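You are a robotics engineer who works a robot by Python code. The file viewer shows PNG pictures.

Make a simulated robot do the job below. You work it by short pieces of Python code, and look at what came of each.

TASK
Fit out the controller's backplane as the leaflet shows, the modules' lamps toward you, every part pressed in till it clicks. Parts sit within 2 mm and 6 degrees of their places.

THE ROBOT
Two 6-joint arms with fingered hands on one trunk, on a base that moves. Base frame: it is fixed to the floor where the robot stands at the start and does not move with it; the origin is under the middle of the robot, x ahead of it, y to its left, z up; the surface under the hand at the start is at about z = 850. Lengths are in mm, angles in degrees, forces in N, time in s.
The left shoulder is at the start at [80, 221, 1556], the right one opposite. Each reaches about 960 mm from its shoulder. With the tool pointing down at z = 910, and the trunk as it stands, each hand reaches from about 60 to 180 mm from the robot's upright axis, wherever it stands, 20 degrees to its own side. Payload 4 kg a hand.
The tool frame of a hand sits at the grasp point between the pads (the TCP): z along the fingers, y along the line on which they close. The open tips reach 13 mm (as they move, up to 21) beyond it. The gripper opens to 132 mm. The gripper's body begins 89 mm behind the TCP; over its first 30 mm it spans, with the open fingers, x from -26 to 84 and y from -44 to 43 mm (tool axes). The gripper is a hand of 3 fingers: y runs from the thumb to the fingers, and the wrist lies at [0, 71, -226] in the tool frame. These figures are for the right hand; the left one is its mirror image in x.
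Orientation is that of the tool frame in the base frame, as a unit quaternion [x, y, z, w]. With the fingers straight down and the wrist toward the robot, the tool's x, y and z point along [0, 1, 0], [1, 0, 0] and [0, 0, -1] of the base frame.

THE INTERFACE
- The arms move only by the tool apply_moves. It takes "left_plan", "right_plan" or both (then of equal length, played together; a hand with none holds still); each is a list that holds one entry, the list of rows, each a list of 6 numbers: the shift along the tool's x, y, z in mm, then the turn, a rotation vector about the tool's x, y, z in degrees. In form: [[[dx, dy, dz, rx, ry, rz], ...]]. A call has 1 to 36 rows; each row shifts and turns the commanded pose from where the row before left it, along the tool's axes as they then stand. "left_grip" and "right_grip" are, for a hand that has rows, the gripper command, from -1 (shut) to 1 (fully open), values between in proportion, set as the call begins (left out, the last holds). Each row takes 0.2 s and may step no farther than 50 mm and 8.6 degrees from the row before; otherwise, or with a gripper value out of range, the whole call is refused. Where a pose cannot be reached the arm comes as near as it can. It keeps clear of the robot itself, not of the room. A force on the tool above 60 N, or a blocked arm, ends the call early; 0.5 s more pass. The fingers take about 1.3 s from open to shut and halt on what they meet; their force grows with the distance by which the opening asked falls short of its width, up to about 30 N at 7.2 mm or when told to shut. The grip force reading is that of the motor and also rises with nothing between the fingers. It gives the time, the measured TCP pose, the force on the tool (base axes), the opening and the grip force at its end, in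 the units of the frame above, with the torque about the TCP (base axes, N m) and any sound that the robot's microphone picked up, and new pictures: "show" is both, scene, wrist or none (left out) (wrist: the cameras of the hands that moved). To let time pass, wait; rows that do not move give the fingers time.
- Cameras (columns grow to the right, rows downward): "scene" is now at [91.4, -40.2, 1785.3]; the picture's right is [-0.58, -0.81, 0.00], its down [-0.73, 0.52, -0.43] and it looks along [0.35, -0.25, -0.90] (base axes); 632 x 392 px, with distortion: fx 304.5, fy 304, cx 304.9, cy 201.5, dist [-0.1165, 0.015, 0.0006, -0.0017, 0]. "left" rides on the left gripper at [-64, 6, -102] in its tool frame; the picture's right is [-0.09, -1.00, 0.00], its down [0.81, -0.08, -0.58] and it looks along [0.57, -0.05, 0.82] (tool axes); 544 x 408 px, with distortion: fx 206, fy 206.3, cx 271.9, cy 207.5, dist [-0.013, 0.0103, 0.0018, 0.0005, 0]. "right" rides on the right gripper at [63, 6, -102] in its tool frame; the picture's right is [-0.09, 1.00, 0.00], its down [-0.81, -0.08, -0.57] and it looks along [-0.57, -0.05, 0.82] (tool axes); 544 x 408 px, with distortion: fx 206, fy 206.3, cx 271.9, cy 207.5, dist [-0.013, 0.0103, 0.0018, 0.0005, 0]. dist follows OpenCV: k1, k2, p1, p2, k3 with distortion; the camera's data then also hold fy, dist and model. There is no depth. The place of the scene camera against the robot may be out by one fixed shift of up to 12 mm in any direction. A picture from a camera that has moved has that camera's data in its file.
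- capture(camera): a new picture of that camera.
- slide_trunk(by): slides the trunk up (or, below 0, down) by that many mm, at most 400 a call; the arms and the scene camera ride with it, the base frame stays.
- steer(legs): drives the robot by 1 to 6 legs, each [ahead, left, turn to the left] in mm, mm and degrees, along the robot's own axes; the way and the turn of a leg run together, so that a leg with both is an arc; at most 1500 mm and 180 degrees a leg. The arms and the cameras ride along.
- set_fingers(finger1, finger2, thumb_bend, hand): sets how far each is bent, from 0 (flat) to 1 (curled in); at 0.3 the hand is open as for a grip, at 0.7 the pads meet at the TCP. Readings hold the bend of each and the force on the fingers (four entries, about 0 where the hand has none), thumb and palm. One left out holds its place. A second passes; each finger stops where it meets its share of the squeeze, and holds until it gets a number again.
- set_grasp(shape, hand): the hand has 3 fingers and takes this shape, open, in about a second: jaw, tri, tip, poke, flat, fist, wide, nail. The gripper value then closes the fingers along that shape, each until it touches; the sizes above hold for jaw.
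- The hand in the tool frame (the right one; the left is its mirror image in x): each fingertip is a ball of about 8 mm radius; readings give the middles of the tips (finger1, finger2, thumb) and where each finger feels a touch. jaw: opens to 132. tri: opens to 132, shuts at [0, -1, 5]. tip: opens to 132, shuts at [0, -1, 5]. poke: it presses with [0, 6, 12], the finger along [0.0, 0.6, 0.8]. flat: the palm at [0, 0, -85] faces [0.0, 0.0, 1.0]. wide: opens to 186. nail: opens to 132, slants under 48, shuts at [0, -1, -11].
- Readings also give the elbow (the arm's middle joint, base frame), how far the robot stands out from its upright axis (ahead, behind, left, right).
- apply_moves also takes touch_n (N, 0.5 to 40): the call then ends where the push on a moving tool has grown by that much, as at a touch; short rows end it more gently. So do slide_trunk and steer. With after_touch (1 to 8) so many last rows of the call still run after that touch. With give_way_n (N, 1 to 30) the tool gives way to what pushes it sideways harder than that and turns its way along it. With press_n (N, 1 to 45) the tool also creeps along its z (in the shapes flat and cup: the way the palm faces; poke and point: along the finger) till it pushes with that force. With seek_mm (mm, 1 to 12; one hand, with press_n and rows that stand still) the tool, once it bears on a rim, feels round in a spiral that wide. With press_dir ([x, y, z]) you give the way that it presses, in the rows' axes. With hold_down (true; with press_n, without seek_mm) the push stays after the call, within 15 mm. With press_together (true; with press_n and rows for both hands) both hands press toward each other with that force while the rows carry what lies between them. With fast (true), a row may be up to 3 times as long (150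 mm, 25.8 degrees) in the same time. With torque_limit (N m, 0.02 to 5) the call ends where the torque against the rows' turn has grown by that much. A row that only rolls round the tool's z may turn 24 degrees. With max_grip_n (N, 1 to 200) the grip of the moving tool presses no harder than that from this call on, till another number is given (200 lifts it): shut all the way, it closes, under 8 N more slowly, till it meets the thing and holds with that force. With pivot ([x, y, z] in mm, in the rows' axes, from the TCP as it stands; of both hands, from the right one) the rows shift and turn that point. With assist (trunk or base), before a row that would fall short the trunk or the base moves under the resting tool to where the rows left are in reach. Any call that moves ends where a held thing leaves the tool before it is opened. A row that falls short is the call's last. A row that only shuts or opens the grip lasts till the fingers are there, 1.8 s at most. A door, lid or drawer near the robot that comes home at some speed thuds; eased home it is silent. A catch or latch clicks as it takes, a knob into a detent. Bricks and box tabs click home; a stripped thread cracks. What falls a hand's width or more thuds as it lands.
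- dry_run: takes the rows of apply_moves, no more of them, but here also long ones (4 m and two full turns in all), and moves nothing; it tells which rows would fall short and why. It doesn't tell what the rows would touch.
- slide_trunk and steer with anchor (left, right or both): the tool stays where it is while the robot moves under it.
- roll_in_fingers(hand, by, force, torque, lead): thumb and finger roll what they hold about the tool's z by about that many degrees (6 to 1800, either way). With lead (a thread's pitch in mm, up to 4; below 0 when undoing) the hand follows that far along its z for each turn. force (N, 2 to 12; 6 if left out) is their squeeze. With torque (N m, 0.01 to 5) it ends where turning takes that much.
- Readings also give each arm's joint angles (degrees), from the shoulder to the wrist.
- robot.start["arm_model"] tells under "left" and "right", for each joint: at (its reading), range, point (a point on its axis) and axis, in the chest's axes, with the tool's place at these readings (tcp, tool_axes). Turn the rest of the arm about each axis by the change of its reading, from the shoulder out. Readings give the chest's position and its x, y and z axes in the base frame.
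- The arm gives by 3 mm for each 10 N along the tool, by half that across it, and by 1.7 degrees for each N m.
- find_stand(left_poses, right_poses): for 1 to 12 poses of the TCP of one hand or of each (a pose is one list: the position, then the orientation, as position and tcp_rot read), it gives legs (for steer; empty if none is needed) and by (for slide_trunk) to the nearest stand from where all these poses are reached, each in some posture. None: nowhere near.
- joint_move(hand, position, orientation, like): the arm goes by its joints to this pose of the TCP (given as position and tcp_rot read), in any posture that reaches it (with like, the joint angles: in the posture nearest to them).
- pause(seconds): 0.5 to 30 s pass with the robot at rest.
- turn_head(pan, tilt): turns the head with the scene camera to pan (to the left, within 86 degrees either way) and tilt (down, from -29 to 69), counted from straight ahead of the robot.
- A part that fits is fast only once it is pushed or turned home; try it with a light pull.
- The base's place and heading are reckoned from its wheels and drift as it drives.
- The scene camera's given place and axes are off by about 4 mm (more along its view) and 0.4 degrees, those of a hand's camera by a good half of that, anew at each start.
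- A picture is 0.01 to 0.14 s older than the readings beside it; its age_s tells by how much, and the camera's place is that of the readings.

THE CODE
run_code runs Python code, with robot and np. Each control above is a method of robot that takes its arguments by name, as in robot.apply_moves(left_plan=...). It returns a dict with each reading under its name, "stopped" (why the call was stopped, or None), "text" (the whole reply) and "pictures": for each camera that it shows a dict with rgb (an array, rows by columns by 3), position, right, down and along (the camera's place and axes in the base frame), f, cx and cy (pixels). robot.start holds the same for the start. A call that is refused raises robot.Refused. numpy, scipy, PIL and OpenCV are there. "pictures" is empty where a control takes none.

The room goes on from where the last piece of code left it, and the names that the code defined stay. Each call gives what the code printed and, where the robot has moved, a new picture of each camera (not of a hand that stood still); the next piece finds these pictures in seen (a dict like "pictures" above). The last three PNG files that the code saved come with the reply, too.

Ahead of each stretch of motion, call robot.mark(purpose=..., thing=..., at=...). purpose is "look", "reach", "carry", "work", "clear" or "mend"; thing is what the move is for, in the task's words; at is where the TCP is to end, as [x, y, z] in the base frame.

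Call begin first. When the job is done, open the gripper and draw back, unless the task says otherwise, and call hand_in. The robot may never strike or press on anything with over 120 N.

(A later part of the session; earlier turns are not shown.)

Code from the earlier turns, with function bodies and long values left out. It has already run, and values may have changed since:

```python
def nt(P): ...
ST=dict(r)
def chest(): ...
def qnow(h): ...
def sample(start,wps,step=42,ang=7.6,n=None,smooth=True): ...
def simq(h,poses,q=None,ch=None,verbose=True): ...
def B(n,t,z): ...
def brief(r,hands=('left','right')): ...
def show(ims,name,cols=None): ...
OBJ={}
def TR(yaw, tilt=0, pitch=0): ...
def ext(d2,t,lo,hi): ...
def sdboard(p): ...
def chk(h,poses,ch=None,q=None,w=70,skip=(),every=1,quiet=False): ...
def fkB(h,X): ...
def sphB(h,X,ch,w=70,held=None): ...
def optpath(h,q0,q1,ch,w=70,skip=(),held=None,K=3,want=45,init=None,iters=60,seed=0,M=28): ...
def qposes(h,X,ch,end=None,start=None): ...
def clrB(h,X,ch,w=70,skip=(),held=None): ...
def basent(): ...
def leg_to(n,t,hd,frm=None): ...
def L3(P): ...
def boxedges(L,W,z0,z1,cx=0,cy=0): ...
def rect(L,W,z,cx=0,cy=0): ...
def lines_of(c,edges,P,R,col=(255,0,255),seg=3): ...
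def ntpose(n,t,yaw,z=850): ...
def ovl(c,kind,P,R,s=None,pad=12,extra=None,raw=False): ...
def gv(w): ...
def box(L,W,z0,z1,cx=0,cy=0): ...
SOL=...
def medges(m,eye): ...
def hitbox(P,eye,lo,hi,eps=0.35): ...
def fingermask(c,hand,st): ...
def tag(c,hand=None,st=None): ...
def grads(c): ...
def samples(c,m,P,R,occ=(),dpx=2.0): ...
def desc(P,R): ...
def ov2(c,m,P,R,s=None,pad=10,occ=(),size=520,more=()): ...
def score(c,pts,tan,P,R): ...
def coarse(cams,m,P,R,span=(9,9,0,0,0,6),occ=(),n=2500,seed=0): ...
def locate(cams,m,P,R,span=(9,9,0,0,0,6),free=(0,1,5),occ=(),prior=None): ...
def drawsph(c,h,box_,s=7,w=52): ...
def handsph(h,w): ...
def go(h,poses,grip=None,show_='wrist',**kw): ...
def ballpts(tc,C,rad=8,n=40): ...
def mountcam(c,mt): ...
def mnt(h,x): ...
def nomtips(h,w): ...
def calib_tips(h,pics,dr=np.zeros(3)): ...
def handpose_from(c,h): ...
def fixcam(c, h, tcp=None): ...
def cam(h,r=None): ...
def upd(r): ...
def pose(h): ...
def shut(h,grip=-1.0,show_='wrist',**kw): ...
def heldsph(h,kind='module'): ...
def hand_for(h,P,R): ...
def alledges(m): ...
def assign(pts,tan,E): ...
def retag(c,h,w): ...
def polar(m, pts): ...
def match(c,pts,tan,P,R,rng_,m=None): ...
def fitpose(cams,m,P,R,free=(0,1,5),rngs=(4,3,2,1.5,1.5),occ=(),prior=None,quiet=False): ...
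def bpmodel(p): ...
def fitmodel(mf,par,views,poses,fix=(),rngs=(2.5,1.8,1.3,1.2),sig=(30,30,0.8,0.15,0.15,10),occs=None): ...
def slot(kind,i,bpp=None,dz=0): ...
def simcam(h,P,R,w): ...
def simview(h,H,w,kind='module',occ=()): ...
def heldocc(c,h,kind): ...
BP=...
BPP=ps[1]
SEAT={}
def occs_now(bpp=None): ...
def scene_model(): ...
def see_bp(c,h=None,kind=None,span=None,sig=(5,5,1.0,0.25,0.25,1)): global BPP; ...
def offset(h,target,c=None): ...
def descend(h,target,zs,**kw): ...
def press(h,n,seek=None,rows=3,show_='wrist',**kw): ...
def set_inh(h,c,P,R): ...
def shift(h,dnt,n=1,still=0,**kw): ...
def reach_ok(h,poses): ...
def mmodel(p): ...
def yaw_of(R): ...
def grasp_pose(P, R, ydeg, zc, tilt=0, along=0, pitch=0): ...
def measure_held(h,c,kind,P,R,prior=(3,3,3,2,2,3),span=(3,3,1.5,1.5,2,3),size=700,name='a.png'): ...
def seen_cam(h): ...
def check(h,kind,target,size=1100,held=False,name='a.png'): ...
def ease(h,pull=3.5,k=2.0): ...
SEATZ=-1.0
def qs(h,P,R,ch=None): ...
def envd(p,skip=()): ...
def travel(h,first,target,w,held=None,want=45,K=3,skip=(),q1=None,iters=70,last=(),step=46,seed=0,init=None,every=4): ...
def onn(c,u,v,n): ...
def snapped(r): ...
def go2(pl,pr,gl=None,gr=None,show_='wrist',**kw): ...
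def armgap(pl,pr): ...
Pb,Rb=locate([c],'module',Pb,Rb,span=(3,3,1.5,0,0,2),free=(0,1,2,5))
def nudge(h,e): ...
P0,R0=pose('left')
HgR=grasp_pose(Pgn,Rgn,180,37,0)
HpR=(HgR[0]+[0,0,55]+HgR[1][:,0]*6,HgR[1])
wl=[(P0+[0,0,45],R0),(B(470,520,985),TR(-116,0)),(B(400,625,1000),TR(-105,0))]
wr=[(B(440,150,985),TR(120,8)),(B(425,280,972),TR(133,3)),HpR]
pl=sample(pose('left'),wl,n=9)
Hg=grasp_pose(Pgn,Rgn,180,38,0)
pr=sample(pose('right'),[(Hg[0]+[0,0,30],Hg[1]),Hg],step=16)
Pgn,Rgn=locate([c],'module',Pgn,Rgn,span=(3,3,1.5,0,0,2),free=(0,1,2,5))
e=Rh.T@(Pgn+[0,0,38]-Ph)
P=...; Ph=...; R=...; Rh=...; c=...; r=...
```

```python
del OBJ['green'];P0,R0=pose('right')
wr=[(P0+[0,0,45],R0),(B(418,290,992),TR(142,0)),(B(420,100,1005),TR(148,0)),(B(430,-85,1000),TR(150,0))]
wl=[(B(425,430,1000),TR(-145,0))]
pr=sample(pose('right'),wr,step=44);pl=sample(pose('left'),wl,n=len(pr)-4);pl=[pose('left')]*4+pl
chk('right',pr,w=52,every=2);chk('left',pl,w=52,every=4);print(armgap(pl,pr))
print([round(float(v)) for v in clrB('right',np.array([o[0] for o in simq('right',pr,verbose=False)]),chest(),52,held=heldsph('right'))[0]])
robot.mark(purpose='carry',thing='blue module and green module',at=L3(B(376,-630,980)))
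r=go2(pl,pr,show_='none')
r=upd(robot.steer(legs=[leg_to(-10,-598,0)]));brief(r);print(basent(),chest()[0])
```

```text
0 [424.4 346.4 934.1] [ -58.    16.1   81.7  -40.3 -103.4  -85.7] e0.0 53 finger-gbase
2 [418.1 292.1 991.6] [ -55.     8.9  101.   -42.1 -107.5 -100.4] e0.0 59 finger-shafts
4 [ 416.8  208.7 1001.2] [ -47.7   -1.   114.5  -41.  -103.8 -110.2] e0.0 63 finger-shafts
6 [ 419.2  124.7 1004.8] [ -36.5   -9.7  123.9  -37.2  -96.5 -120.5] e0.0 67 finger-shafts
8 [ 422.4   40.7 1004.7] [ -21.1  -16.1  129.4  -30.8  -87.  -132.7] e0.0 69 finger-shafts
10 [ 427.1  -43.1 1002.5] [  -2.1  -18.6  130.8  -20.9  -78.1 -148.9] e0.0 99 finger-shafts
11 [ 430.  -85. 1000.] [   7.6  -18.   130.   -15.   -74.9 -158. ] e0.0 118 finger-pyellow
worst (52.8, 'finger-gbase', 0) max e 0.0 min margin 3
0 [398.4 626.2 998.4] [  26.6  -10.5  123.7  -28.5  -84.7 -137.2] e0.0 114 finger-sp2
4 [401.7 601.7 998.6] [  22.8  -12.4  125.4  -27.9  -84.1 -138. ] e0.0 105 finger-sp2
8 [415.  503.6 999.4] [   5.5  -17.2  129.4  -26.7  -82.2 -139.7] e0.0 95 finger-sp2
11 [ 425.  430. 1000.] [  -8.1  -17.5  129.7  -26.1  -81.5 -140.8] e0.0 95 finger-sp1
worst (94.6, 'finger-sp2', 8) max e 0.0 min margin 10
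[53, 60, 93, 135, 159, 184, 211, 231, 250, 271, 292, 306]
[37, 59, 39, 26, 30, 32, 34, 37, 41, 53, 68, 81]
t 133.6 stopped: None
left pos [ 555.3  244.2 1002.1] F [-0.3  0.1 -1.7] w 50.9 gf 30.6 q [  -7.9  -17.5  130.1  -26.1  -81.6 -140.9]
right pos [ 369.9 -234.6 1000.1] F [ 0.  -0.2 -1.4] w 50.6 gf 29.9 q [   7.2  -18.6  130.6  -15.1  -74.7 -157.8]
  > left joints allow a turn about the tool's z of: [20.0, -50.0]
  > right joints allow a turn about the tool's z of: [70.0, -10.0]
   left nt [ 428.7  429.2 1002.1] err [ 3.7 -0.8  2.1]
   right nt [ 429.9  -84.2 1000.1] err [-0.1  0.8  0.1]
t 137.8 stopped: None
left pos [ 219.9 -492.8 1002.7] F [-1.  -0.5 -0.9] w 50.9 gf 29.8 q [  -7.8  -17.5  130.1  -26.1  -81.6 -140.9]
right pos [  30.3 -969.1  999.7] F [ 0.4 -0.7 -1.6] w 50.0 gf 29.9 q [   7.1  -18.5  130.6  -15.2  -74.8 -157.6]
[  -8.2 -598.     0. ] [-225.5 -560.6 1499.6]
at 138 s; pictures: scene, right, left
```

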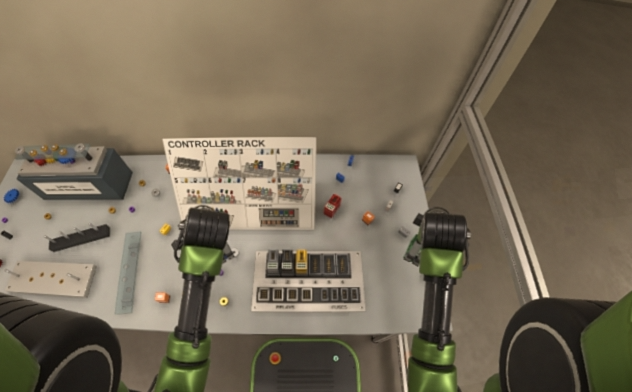

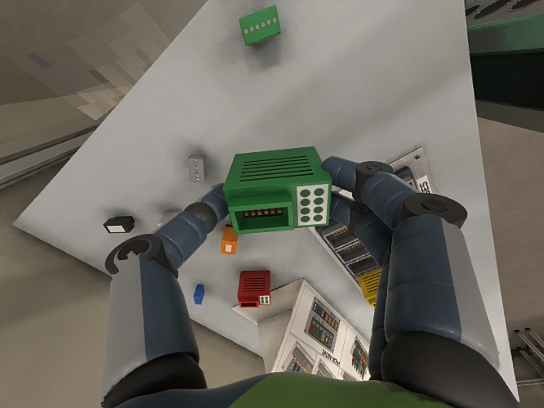

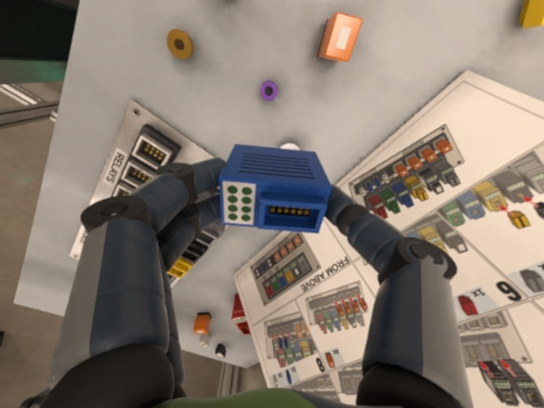

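```python
from PIL import Image
cs=robot.capture(camera='scene');cl=robot.capture(camera='left');cr=robot.capture(camera='right')
print(cs.keys())
ims=[np.array(Image.fromarray(x['pictures'][k]['rgb']).resize((x['pictures'][k]['rgb'].shape[1]*2,x['pictures'][k]['rgb'].shape[0]*2),Image.LANCZOS)) for x,k in ((cs,'scene'),(cl,'left'),(cr,'right'))]
Image.fromarray(ims[0]).save('a.png');Image.fromarray(ims[1]).save('b.png');Image.fromarray(ims[2]).save('c.png')
```

```text
dict_keys(['stopped', 'text', 'taken', 'pictures'])
at 138 s; pictures: a.png, b.png, c.png
```

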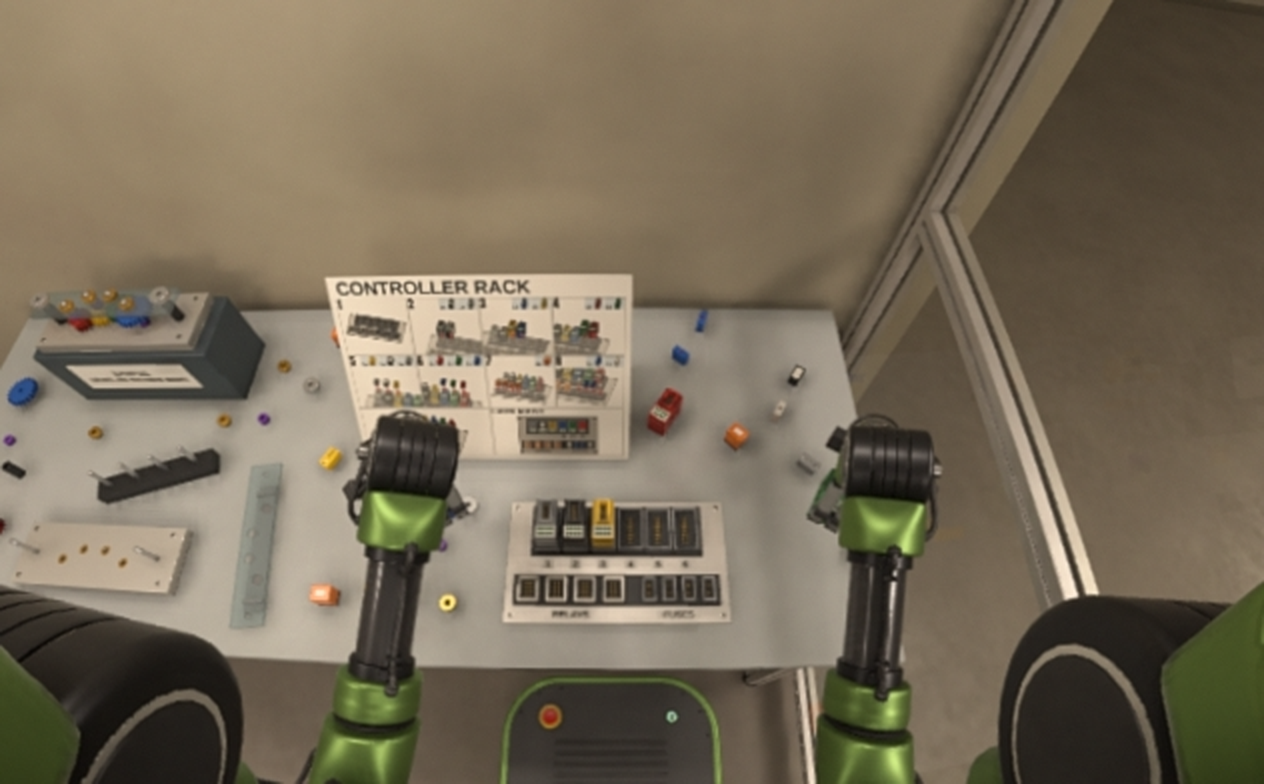

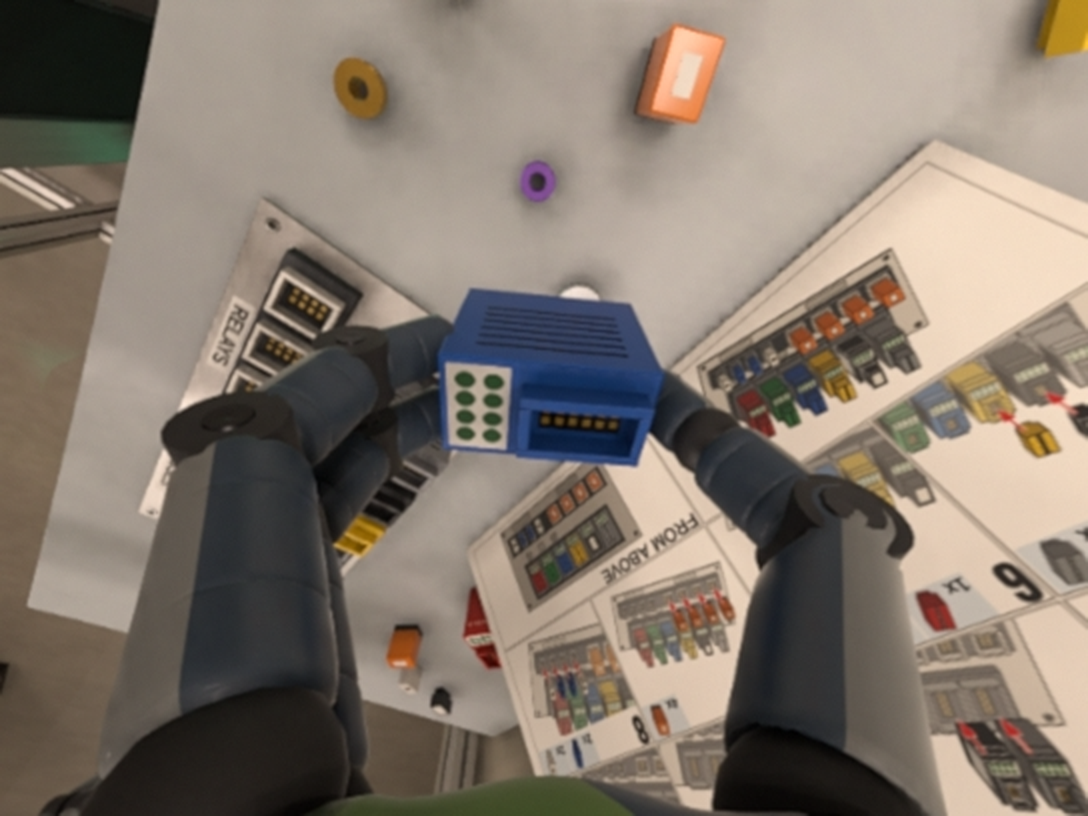

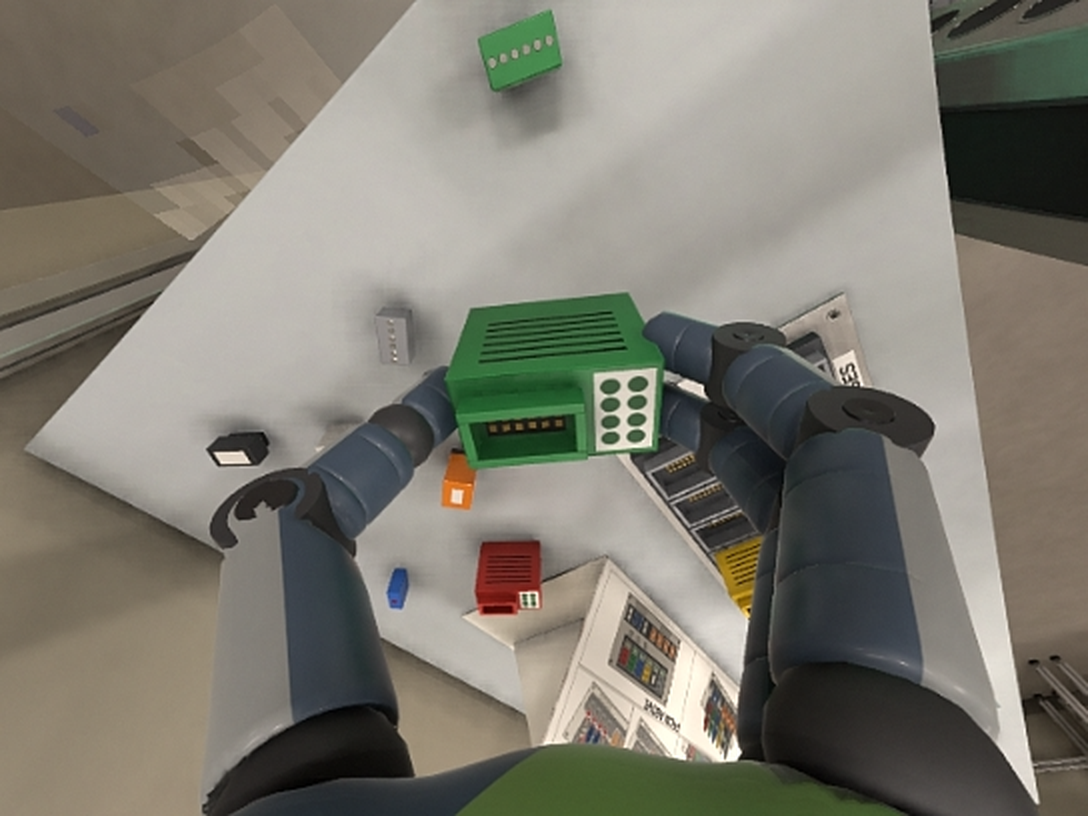

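```python
cL=seen_cam('left');cR=seen_cam('right')
print(desc(*BPP))
BPP0=BPP
m=scene_model()
res={}
for h,c in (('left',cL),('right',cR)):
    BPP=BPP0
    m,oc=see_bp(c,h,'module',span=(14,14,0,0,0,2));res[h]=BPP
ims=[ov2(c,m,*res[h],occ=[heldocc(c,h,'module')],size=800) for h,c in (('left',cL),('right',cR))]
show(ims,'a.png')
cS=dict(seen['scene'])
P,R=locate([cS],m,*res['left'],span=(14,14,0,0,0,2))
show([ov2(cS,m,P,R,size=900)],'b.png')
```

```text
nt [375.29, -603.45, 851.07] yaw 0.2 tilt(n,t) [-0.1, -0.1]
fit d [-0.14, -0.5, -0.45, -0.06, -0.12, -0.0] sd [0.29, 0.41, 0.54, 0.21, 0.17, 0.14] n 438 med|res| 0.22
  bp nt [376.33, -610.27, 850.05] yaw -0.2 tilt(n,t) [-0.1, 0.1]
fit d [0.06, 0.09, 0.13, 0.1, -0.12, -0.05] sd [0.28, 0.72, 0.62, 0.22, 0.21, 0.16] n 294 med|res| 0.14
  bp nt [376.7, -611.91, 850.63] yaw -0.1 tilt(n,t) [-0.1, -0.1]
fit d [-0.5, -0.04, 0.01] sd [0.16, 0.24, 0.1] n 1481 med|res| 0.24
   nt [381.9, -614.47, 850.07] yaw -0.5 tilt(n,t) [-0.1, 0.1]
at 138 s; pictures: a.png, b.png
```

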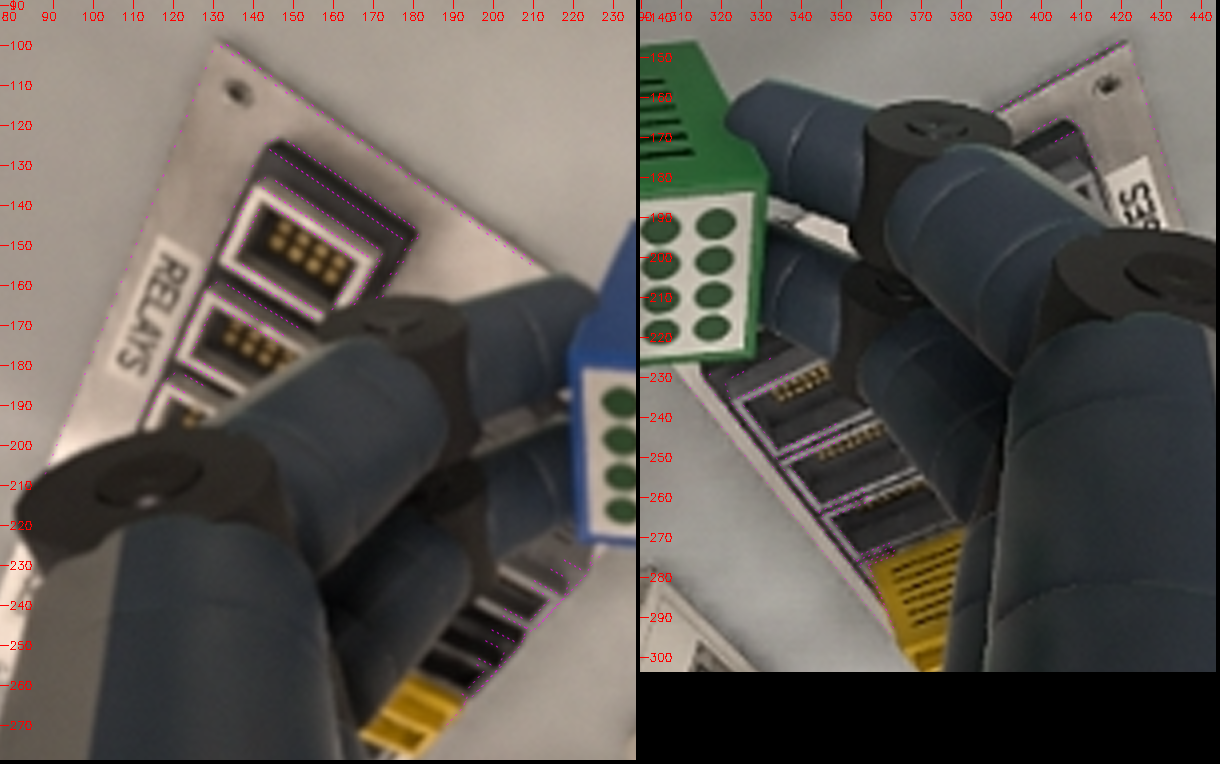

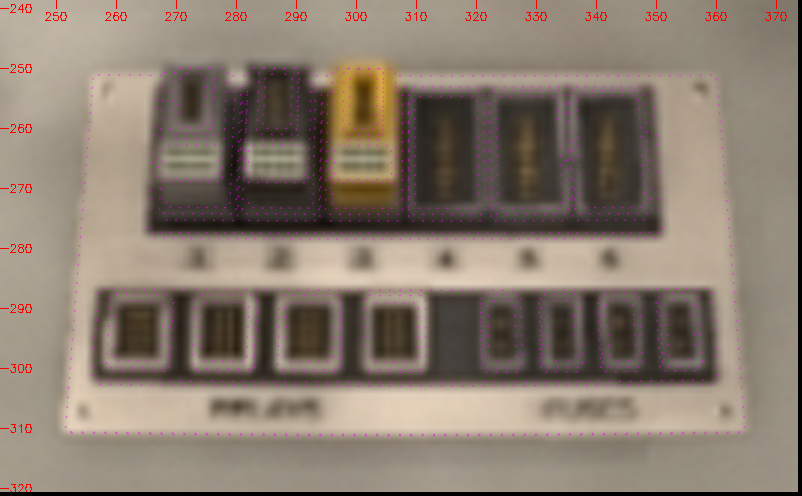

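```python
BPP=res['left'];DR=np.array([-1.5,-0.5,0])
def upd_obj():
    p=nt(BPP[0]);y=yaw_of(BPP[1])
    c=nt(BPP[0]+BPP[1]@[-42,0,0]);OBJ['bpl']=(c[0],c[1],y,180,320,27)
    for k,(kind,q) in SEAT.items():
        c=nt(BPP[0]+BPP[1]@q);b=SOL[kind]['boxes'];L=max(hi[0]-lo[0] for lo,hi in b);W=max(hi[1]-lo[1] for lo,hi in b);H=max(hi[2] for lo,hi in b)+q[2]+2
        OBJ[k]=(c[0],c[1],y,L,W,H)
upd_obj();OBJ['red']=(570,-688,-33,56,30,60);OBJ['pgrey']=(490,-910,0,34,34,26);OBJ['pgreen']=(345,-975,0,34,34,26)
print(qnow('left'),qnow('right'),nt(pose('left')[0]),nt(pose('right')[0]))
T=hand_for('left',*slot('m',4,dz=76));print(nt(T[0]),qs('left',*T))
P,R=pose('left')
mid=(B(378,-540,995),TR(-170))
pl=sample(pose('left'),[mid,T])
chk('left',pl,w=56);print(reach_ok('left',pl),armgap(pl,[pose('right')]))
```

```text
[  -7.8  -17.5  130.1  -26.1  -81.6 -140.9] [   7.1  -18.5  130.6  -15.2  -74.8 -157.6] [ 383.9 -379.3 1002.7] [ 380.3 -891.9  999.7]
[ 376.6 -631.   982.5] [array([ -46.3,   -3.6,  114.2,  -28. ,  -83. , -137.1])]
0 [ 382.2 -415.4 1002.2] [ -14.9  -16.6  129.3  -26.8  -82.6 -139.7] e0.0 80 finger-grey
1 [ 380.7 -451.4 1000.8] [ -21.4  -15.8  128.5  -27.3  -83.  -138.8] e0.0 64 finger-grey
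2 [ 379.5 -487.5  998.7] [ -27.5  -14.4  127.   -27.5  -83.1 -138.3] e0.0 60 finger-grey
3 [ 378.4 -523.6  996.2] [ -32.9  -12.6  125.   -27.5  -83.  -138.2] e0.0 57 finger-black
4 [ 377.6 -559.6  993.2] [ -38.   -10.   122.2  -27.7  -83.2 -137.9] e0.0 55 finger-yellow
5 [ 377.  -595.4  988.4] [ -42.4   -6.9  118.5  -28.   -83.4 -137.3] e0.0 50 finger-yellow
6 [ 376.6 -631.   982.5] [ -46.3   -3.6  114.2  -28.   -83.  -137.1] e0.0 47 finger-yellow
worst (46.7, 'finger-yellow', 6) max e 0.0 min margin 11
True [282, 252, 224, 195, 166, 135, 104]
at 138 s; pictures: scene
```

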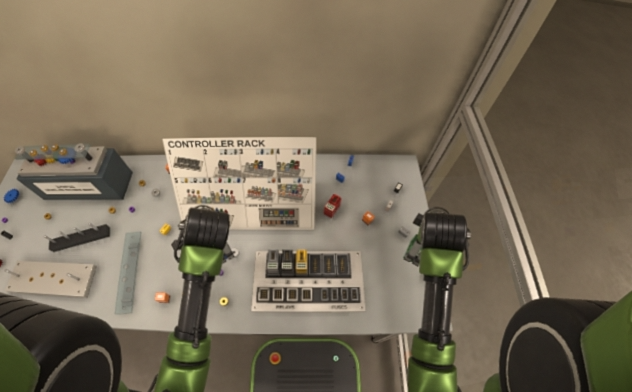

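```python
robot.mark(purpose='carry',thing='blue module',at=L3(hand_for('left',*slot('m',4))[0]))
r=go('left',pl)
c=check('left','module',lambda:slot('m',4),held=True)
```

```text
t 140.0 stopped: None
left pos [ 122.7 -722.4  983.3] F [-0.5  0.  -0.7] w 50.9 gf 29.8 q [ -46.7   -4.   115.   -28.2  -83.2 -137. ]
  > left joints allow a turn about the tool's z of: [30.0, -50.0]
  nt [ 376.  -628.6  984.1] err [-0.6  2.5  1.6] rot err [-0.13, 0.04, -0.22]
fit d [0.09, 0.58, -0.18, 1.02, -1.08, 0.8] sd [0.41, 0.19, 0.31, 0.19, 0.44, 0.34] n 427 med|res| 0.14
  inh [-0.8 -0.1 41.5]
fit d [0.01, 0.17, -0.13, 0.23, 0.02, 0.08] sd [0.08, 0.08, 0.18, 0.08, 0.08, 0.05] n 1524 med|res| 0.20
  bp nt [376.11, -609.44, 850.37] yaw -0.2 tilt(n,t) [0.0, -0.2]
  part - seat: d [-0.57, 2.61, 77.18] rot [0.6, -1.19, 0.57]
  seen part - seat: [-0.57, 2.61, 77.18] [0.6, -1.19, 0.57]
at 140 s; pictures: scene, left, a.png
```

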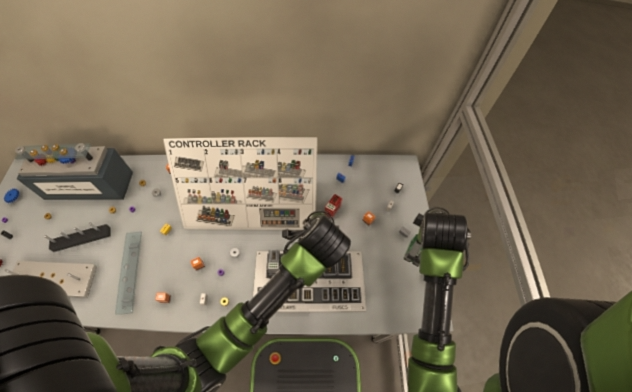

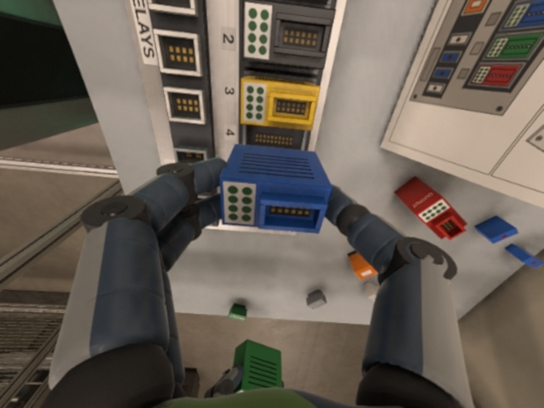

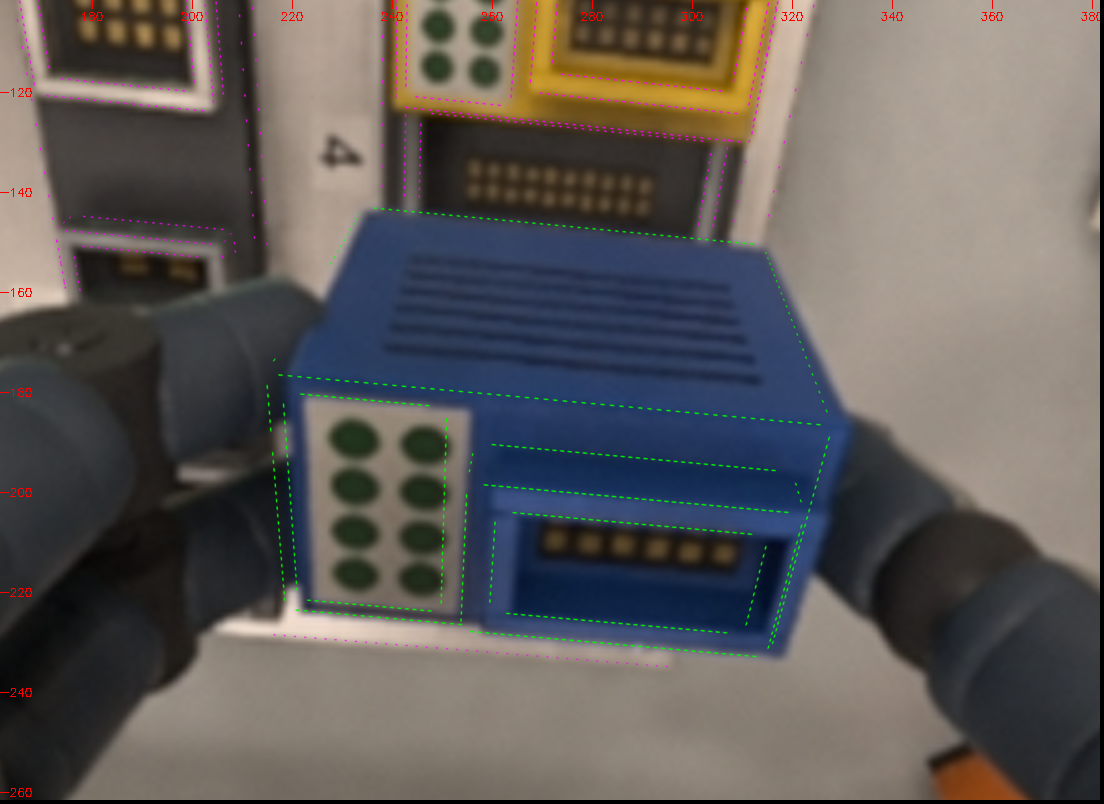

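```python
print(ST['left_fingertips'])
o=heldocc(c,'left','module')
P,R=measure_held('left',c,'module',o[1],o[2],span=(4,2,1.5,1.5,2,2),size=900)
offset('left',slot('m',4),c)
o=heldocc(cR,'right','module');print(ST['right_fingertips'])
P,R=measure_held('right',cR,'module',o[1],o[2],span=(4,2,1.5,1.5,2,2),size=900,name='b.png')
```

```text
[[-12.1, 32.6, 5.1], [12.1, 32.9, 5.1], [-0.3, -33.8, 3.0]]
fit d [-0.42, 0.16, 0.21, 0.14, 0.58, 0.12] sd [0.23, 0.16, 0.2, 0.17, 0.27, 0.26] n 431 med|res| 0.13
   nt [375.92, -627.16, 942.69] yaw -0.7 tilt(n,t) [0.8, -0.8]
  inh [-0.8 -0.6 41.4]
  part - seat: d [-0.16, 2.65, 77.28] rot [0.59, 0.77, -0.52]
[[11.7, 33.9, 5.1], [-11.5, 33.7, 4.2], [-0.8, -32.7, 3.6]]
fit d [0.26, -0.12, -0.14, -0.11, -0.45, 0.05] sd [0.23, 0.15, 0.21, 0.16, 0.29, 0.25] n 417 med|res| 0.10
   nt [380.73, -891.04, 959.39] yaw -30.4 tilt(n,t) [-0.8, 0.4]
  inh [-1.3 -0.  40.9]
at 140 s; pictures: a.png, b.png
```

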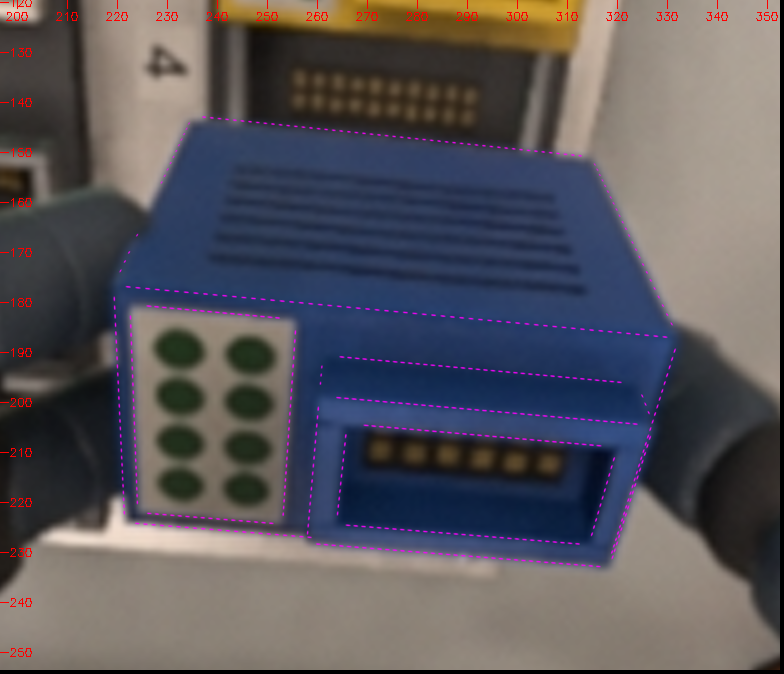

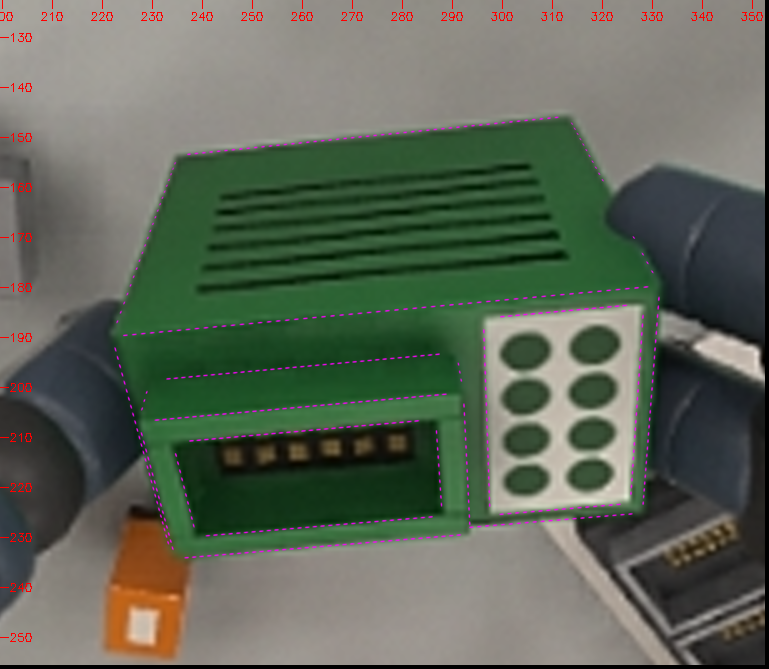

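```python
r=descend('left',slot('m',4),[62,46,30,15.5])
c=check('left','module',lambda:slot('m',4))
```

```text
t 142.0 stopped: None
left pos [ 123.5 -724.9  923.2] F [-0.4  0.5 -1. ] w 50.9 gf 29.7 q [ -47.    -5.9  106.4  -30.   -73.5 -130.7]
  > left joints allow a turn about the tool's z of: [30.0, -70.0]
  nt [ 378.3 -629.9  923.3] err [2.8 0.6 1. ] rot err [0.13, -0.08, 0.09]
fit d [0.05, -0.21, 0.15, -0.25, -0.05, 0.12] sd [0.3, 0.37, 0.2, 0.36, 0.35, 0.29] n 386 med|res| 0.14
fit d [0.19, 0.07, 0.76, 0.32, 0.01, -0.07] sd [0.05, 0.05, 0.09, 0.04, 0.04, 0.03] n 1862 med|res| 0.16
  bp nt [377.4, -609.33, 851.26] yaw -0.1 tilt(n,t) [0.0, -0.3]
  part - seat: d [1.53, 0.63, 15.64] rot [0.04, -0.07, 0.0]
  seen part - seat: [1.58, 0.42, 15.78] [-0.21, -0.12, 0.12]
at 142 s; pictures: scene, left, a.png
```

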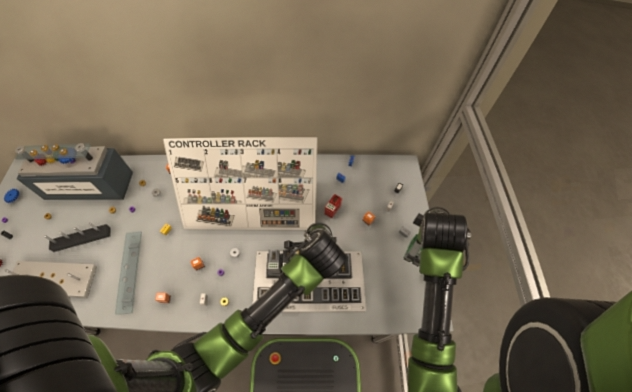

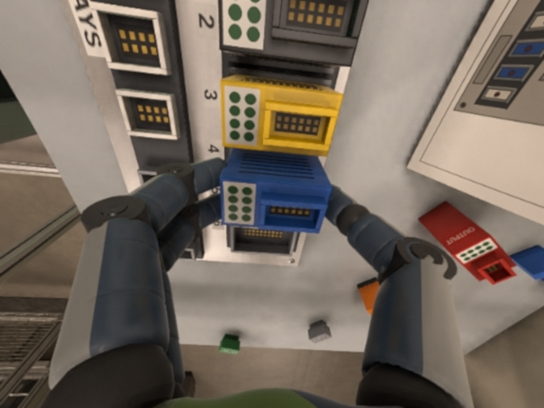

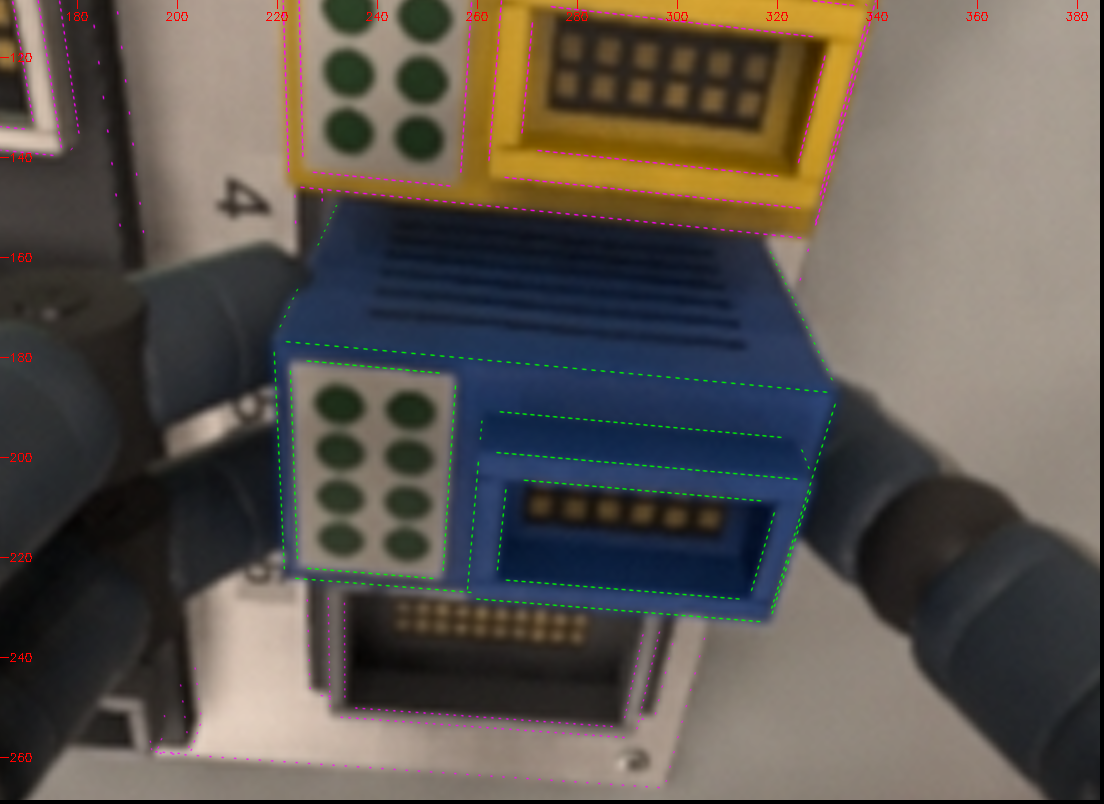

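```python
r=descend('left',slot('m',4),[15,14.5,13,11,9,7,5,3,1],touch_n=8)
c=check('left','module',lambda:slot('m',4))
```

```text
t 144.4 stopped: stopped in row 9 (left hand): the force on the tool changed by as much as was asked; the commanded pose now lies on the row's line, as far along as the tool got
left pos [ 120.7 -727.2  912.7] F [ 0.8  0.5 -0.1] w 50.7 gf 30.2 q [ -47.6   -6.   104.7  -30.7  -72.2 -129.3]
  > left joints allow a turn about the tool's z of: [30.0, -70.0]
  > stopped in row 9 (left hand): the force on the tool changed by as much as was asked; the commanded pose now lies on the row's line, as far along as the tool got
  nt [ 376.2 -633.   912.4] err [-0.7 -2.5  3.7] rot err [0.16, -0.24, -0.01]
fit d [0.23, 0.4, 0.25, 0.88, 0.07, 0.23] sd [0.36, 0.4, 0.21, 0.37, 0.41, 0.32] n 395 med|res| 0.15
fit d [0.14, -0.37, 0.6, -0.0, 0.08, 0.08] sd [0.05, 0.04, 0.09, 0.05, 0.05, 0.03] n 2083 med|res| 0.18
  bp nt [377.25, -610.49, 851.1] yaw -0.1 tilt(n,t) [0.1, 0.0]
  part - seat: d [-0.42, -1.32, 4.78] rot [0.49, -0.31, -0.05]
  seen part - seat: [-0.19, -0.93, 5.03] [1.37, -0.24, 0.19]
at 144 s; pictures: scene, left, a.png
```

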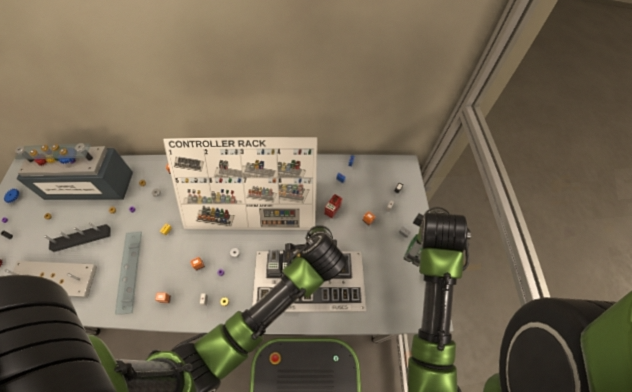

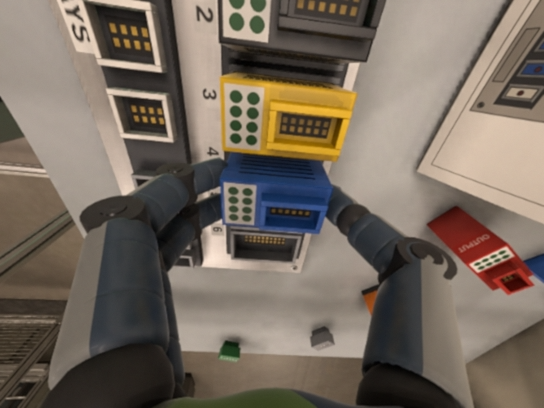

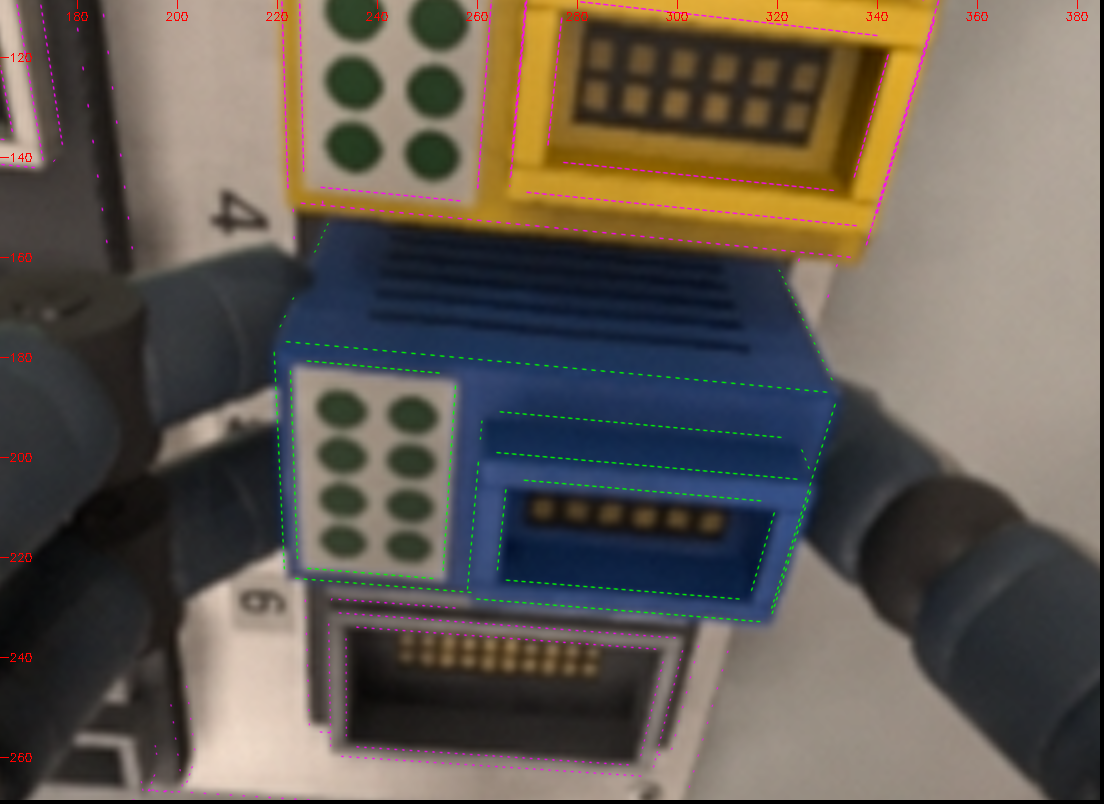

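```python
robot.mark(purpose='work',thing='blue module',at=L3(hand_for('left',*slot('m',4,dz=-1))[0]))
r=press('left',28,rows=7);print(snapped(r))
c=check('left','module',lambda:slot('m',4))
if snapped(r): r2=ease('left',3.5,1.6)
```

```text
t 146.2 stopped: None
left pos [ 121.5 -725.5  904.2] F [ 4.2  3.9 25.8] w 51.9 gf 30.6 q [ -47.4   -5.9  103.3  -30.7  -70.7 -128.7]
  > left joints allow a turn about the tool's z of: [30.0, -70.0]
  > heard: snap
  moved [ 0.5  1.2 -7.2] T [0.11, 0.14, -0.03] [('left_mean force', [2.75, 2.27, 16.21]), ('right_mean force', [0.22, 0.02, -1.04])]
True
fit d [-0.38, 0.84, 1.79, -1.14, 0.28, 0.68] sd [0.37, 0.41, 0.23, 0.37, 0.44, 0.37] n 414 med|res| 0.07
fit d [0.23, 0.52, 0.42, 0.38, -0.14, 0.15] sd [0.04, 0.04, 0.07, 0.03, 0.04, 0.03] n 2160 med|res| 0.15
  bp nt [377.21, -609.16, 850.92] yaw -0.2 tilt(n,t) [-0.1, -0.4]
  part - seat: d [0.41, -1.57, -2.08] rot [-0.17, -0.34, -0.09]
  seen part - seat: [0.02, -0.73, -0.29] [-1.32, -0.07, 0.59]
t 147.1 stopped: None
left pos [ 120.4 -724.7  908.4] F [  6.5  -1.9 -10.5] w 51.2 gf 30.1 q [ -47.7   -6.3  104.5  -30.9  -71.7 -128.9]
  > left joints allow a turn about the tool's z of: [30.0, -70.0]
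  nt [ 375.4 -631.5  908.4] err [ -1.2   0.3 -15.1] rot err [0.11, 0.24, 0.13]
at 147 s; pictures: scene, left, a.png
```

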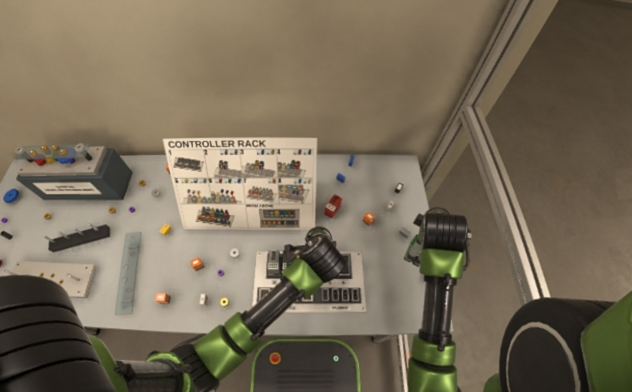

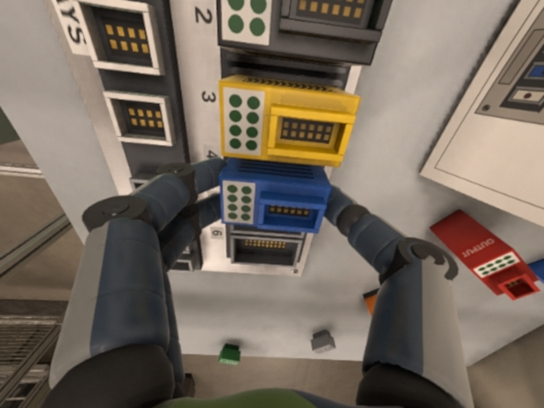

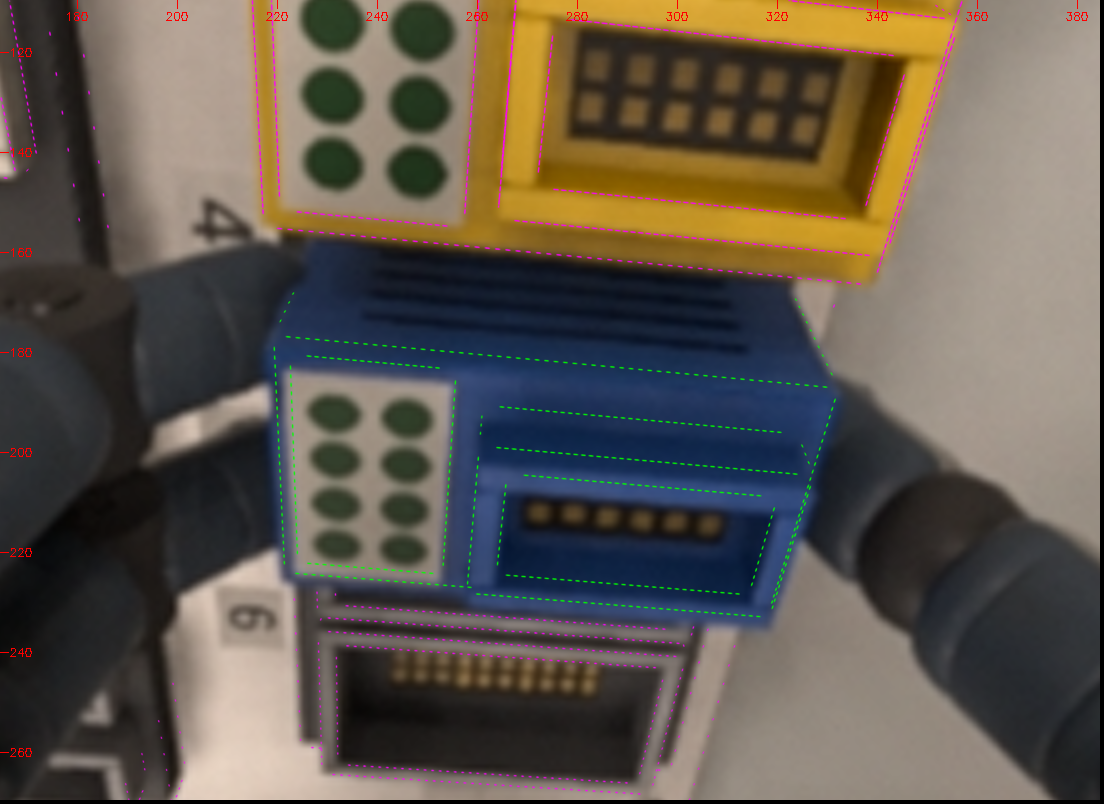

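```python
P,R=pose('left')
robot.mark(purpose='clear',thing='blue module',at=L3(P+[0,0,60]))
r=shut('left',gv(74))
SEAT['blue']=('module',np.array([0,-20,BP['ms_h']+SEATZ]));upd_obj()
print(chest()[0])
for yaw in (-25,155,-115,65):
  for pitch in (0,-10,-20):
    for z in (865,925):
        print(yaw,pitch,z,qs('left',B(490,-147,z),TR(yaw,0,pitch)))
```

```text
t 150.1 stopped: None
left pos [ 120.5 -724.6  908. ] F [ 0.5 -0.7  0.7] w 73.0 gf 0.1 q [ -47.5   -6.3  104.2  -30.8  -71.3 -128.9]
  > left joints allow a turn about the tool's z of: [30.0, -70.0]
  tips [[-12.0, 45.3, 4.8], [11.4, 44.6, 5.0], [-0.4, -45.9, 4.2]] ff [0.0, 0.1, 0.0, 0.0, 0.0, 0.0] T [0.03, 0.0, 0.02] nt [ 375.1 -631.2  908.1]
[-225.3 -557.5 1500.4]
-25 0 865 [array([  22.9,   25. ,   56.6,  -30.2, -108.5,  -50.5])]
-25 0 925 []
-25 -10 865 [array([  26.4,   19.5,   66.5,  -23.8, -104.8,  -53.4])]
-25 -10 925 [array([  26.3,   18.6,   77.9,  -25.3, -114.3,  -58.1])]
-25 -20 865 [array([ 30.2,  15.1,  73.2, -16.6, -99.8, -56.2])]
-25 -20 925 [array([  30.2,   14.6,   83.9,  -17.4, -109.5,  -59.3])]
155 0 865 [array([ 36.6,  10. ,  78.3,  36.6, -70.8, 111.7])]
155 0 925 [array([ 36.6,   9.5,  88.9,  35. , -79. , 117.8])]
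155 -10 865 [array([ 32.2,  13.2,  75.4,  25.9, -73.1, 118.8])]
155 -10 925 [array([ 32.2,  12.8,  86. ,  25. , -82.3, 123.3])]
155 -20 865 [array([ 28.2,  17.3,  70.1,  16.3, -75.7, 124.6])]
155 -20 925 [array([ 28.2,  16.6,  81. ,  15.8, -85.6, 127.5])]
-115 0 865 [array([  23.6,    7.2,   81.8,  -29.4,  -60.6, -130.3])]
-115 0 925 [array([  23.6,    6.9,   92.3,  -27.2,  -69.5, -135.5])]
-115 -10 865 [array([  26.9,   12.1,   77. ,  -19.9,  -66.1, -137.4])]
-115 -10 925 [array([  26.9,   11.7,   87.5,  -18.7,  -75.7, -140.9])]
-115 -20 865 [array([  29.9,   17.7,   69.5,  -12.1,  -71.1, -142.4])]
-115 -20 925 [array([  29.9,   17. ,   80.5,  -11.6,  -81.2, -144.6])]
65 0 865 [array([  33.6,   28.1,   51.6,   21.6, -113.8,   34.4])]
65 0 925 []
65 -10 865 [array([  31.2,   20.7,   64.7,   17.3, -110.3,   36.5])]
65 -10 925 []
65 -20 865 [array([  28.4,   14.7,   73.8,   12.2, -104.5,   38.2])]
65 -20 925 [array([  28.4,   14.2,   84.4,   12.9, -114.4,   40.6])]
at 150 s; pictures: scene, left
```

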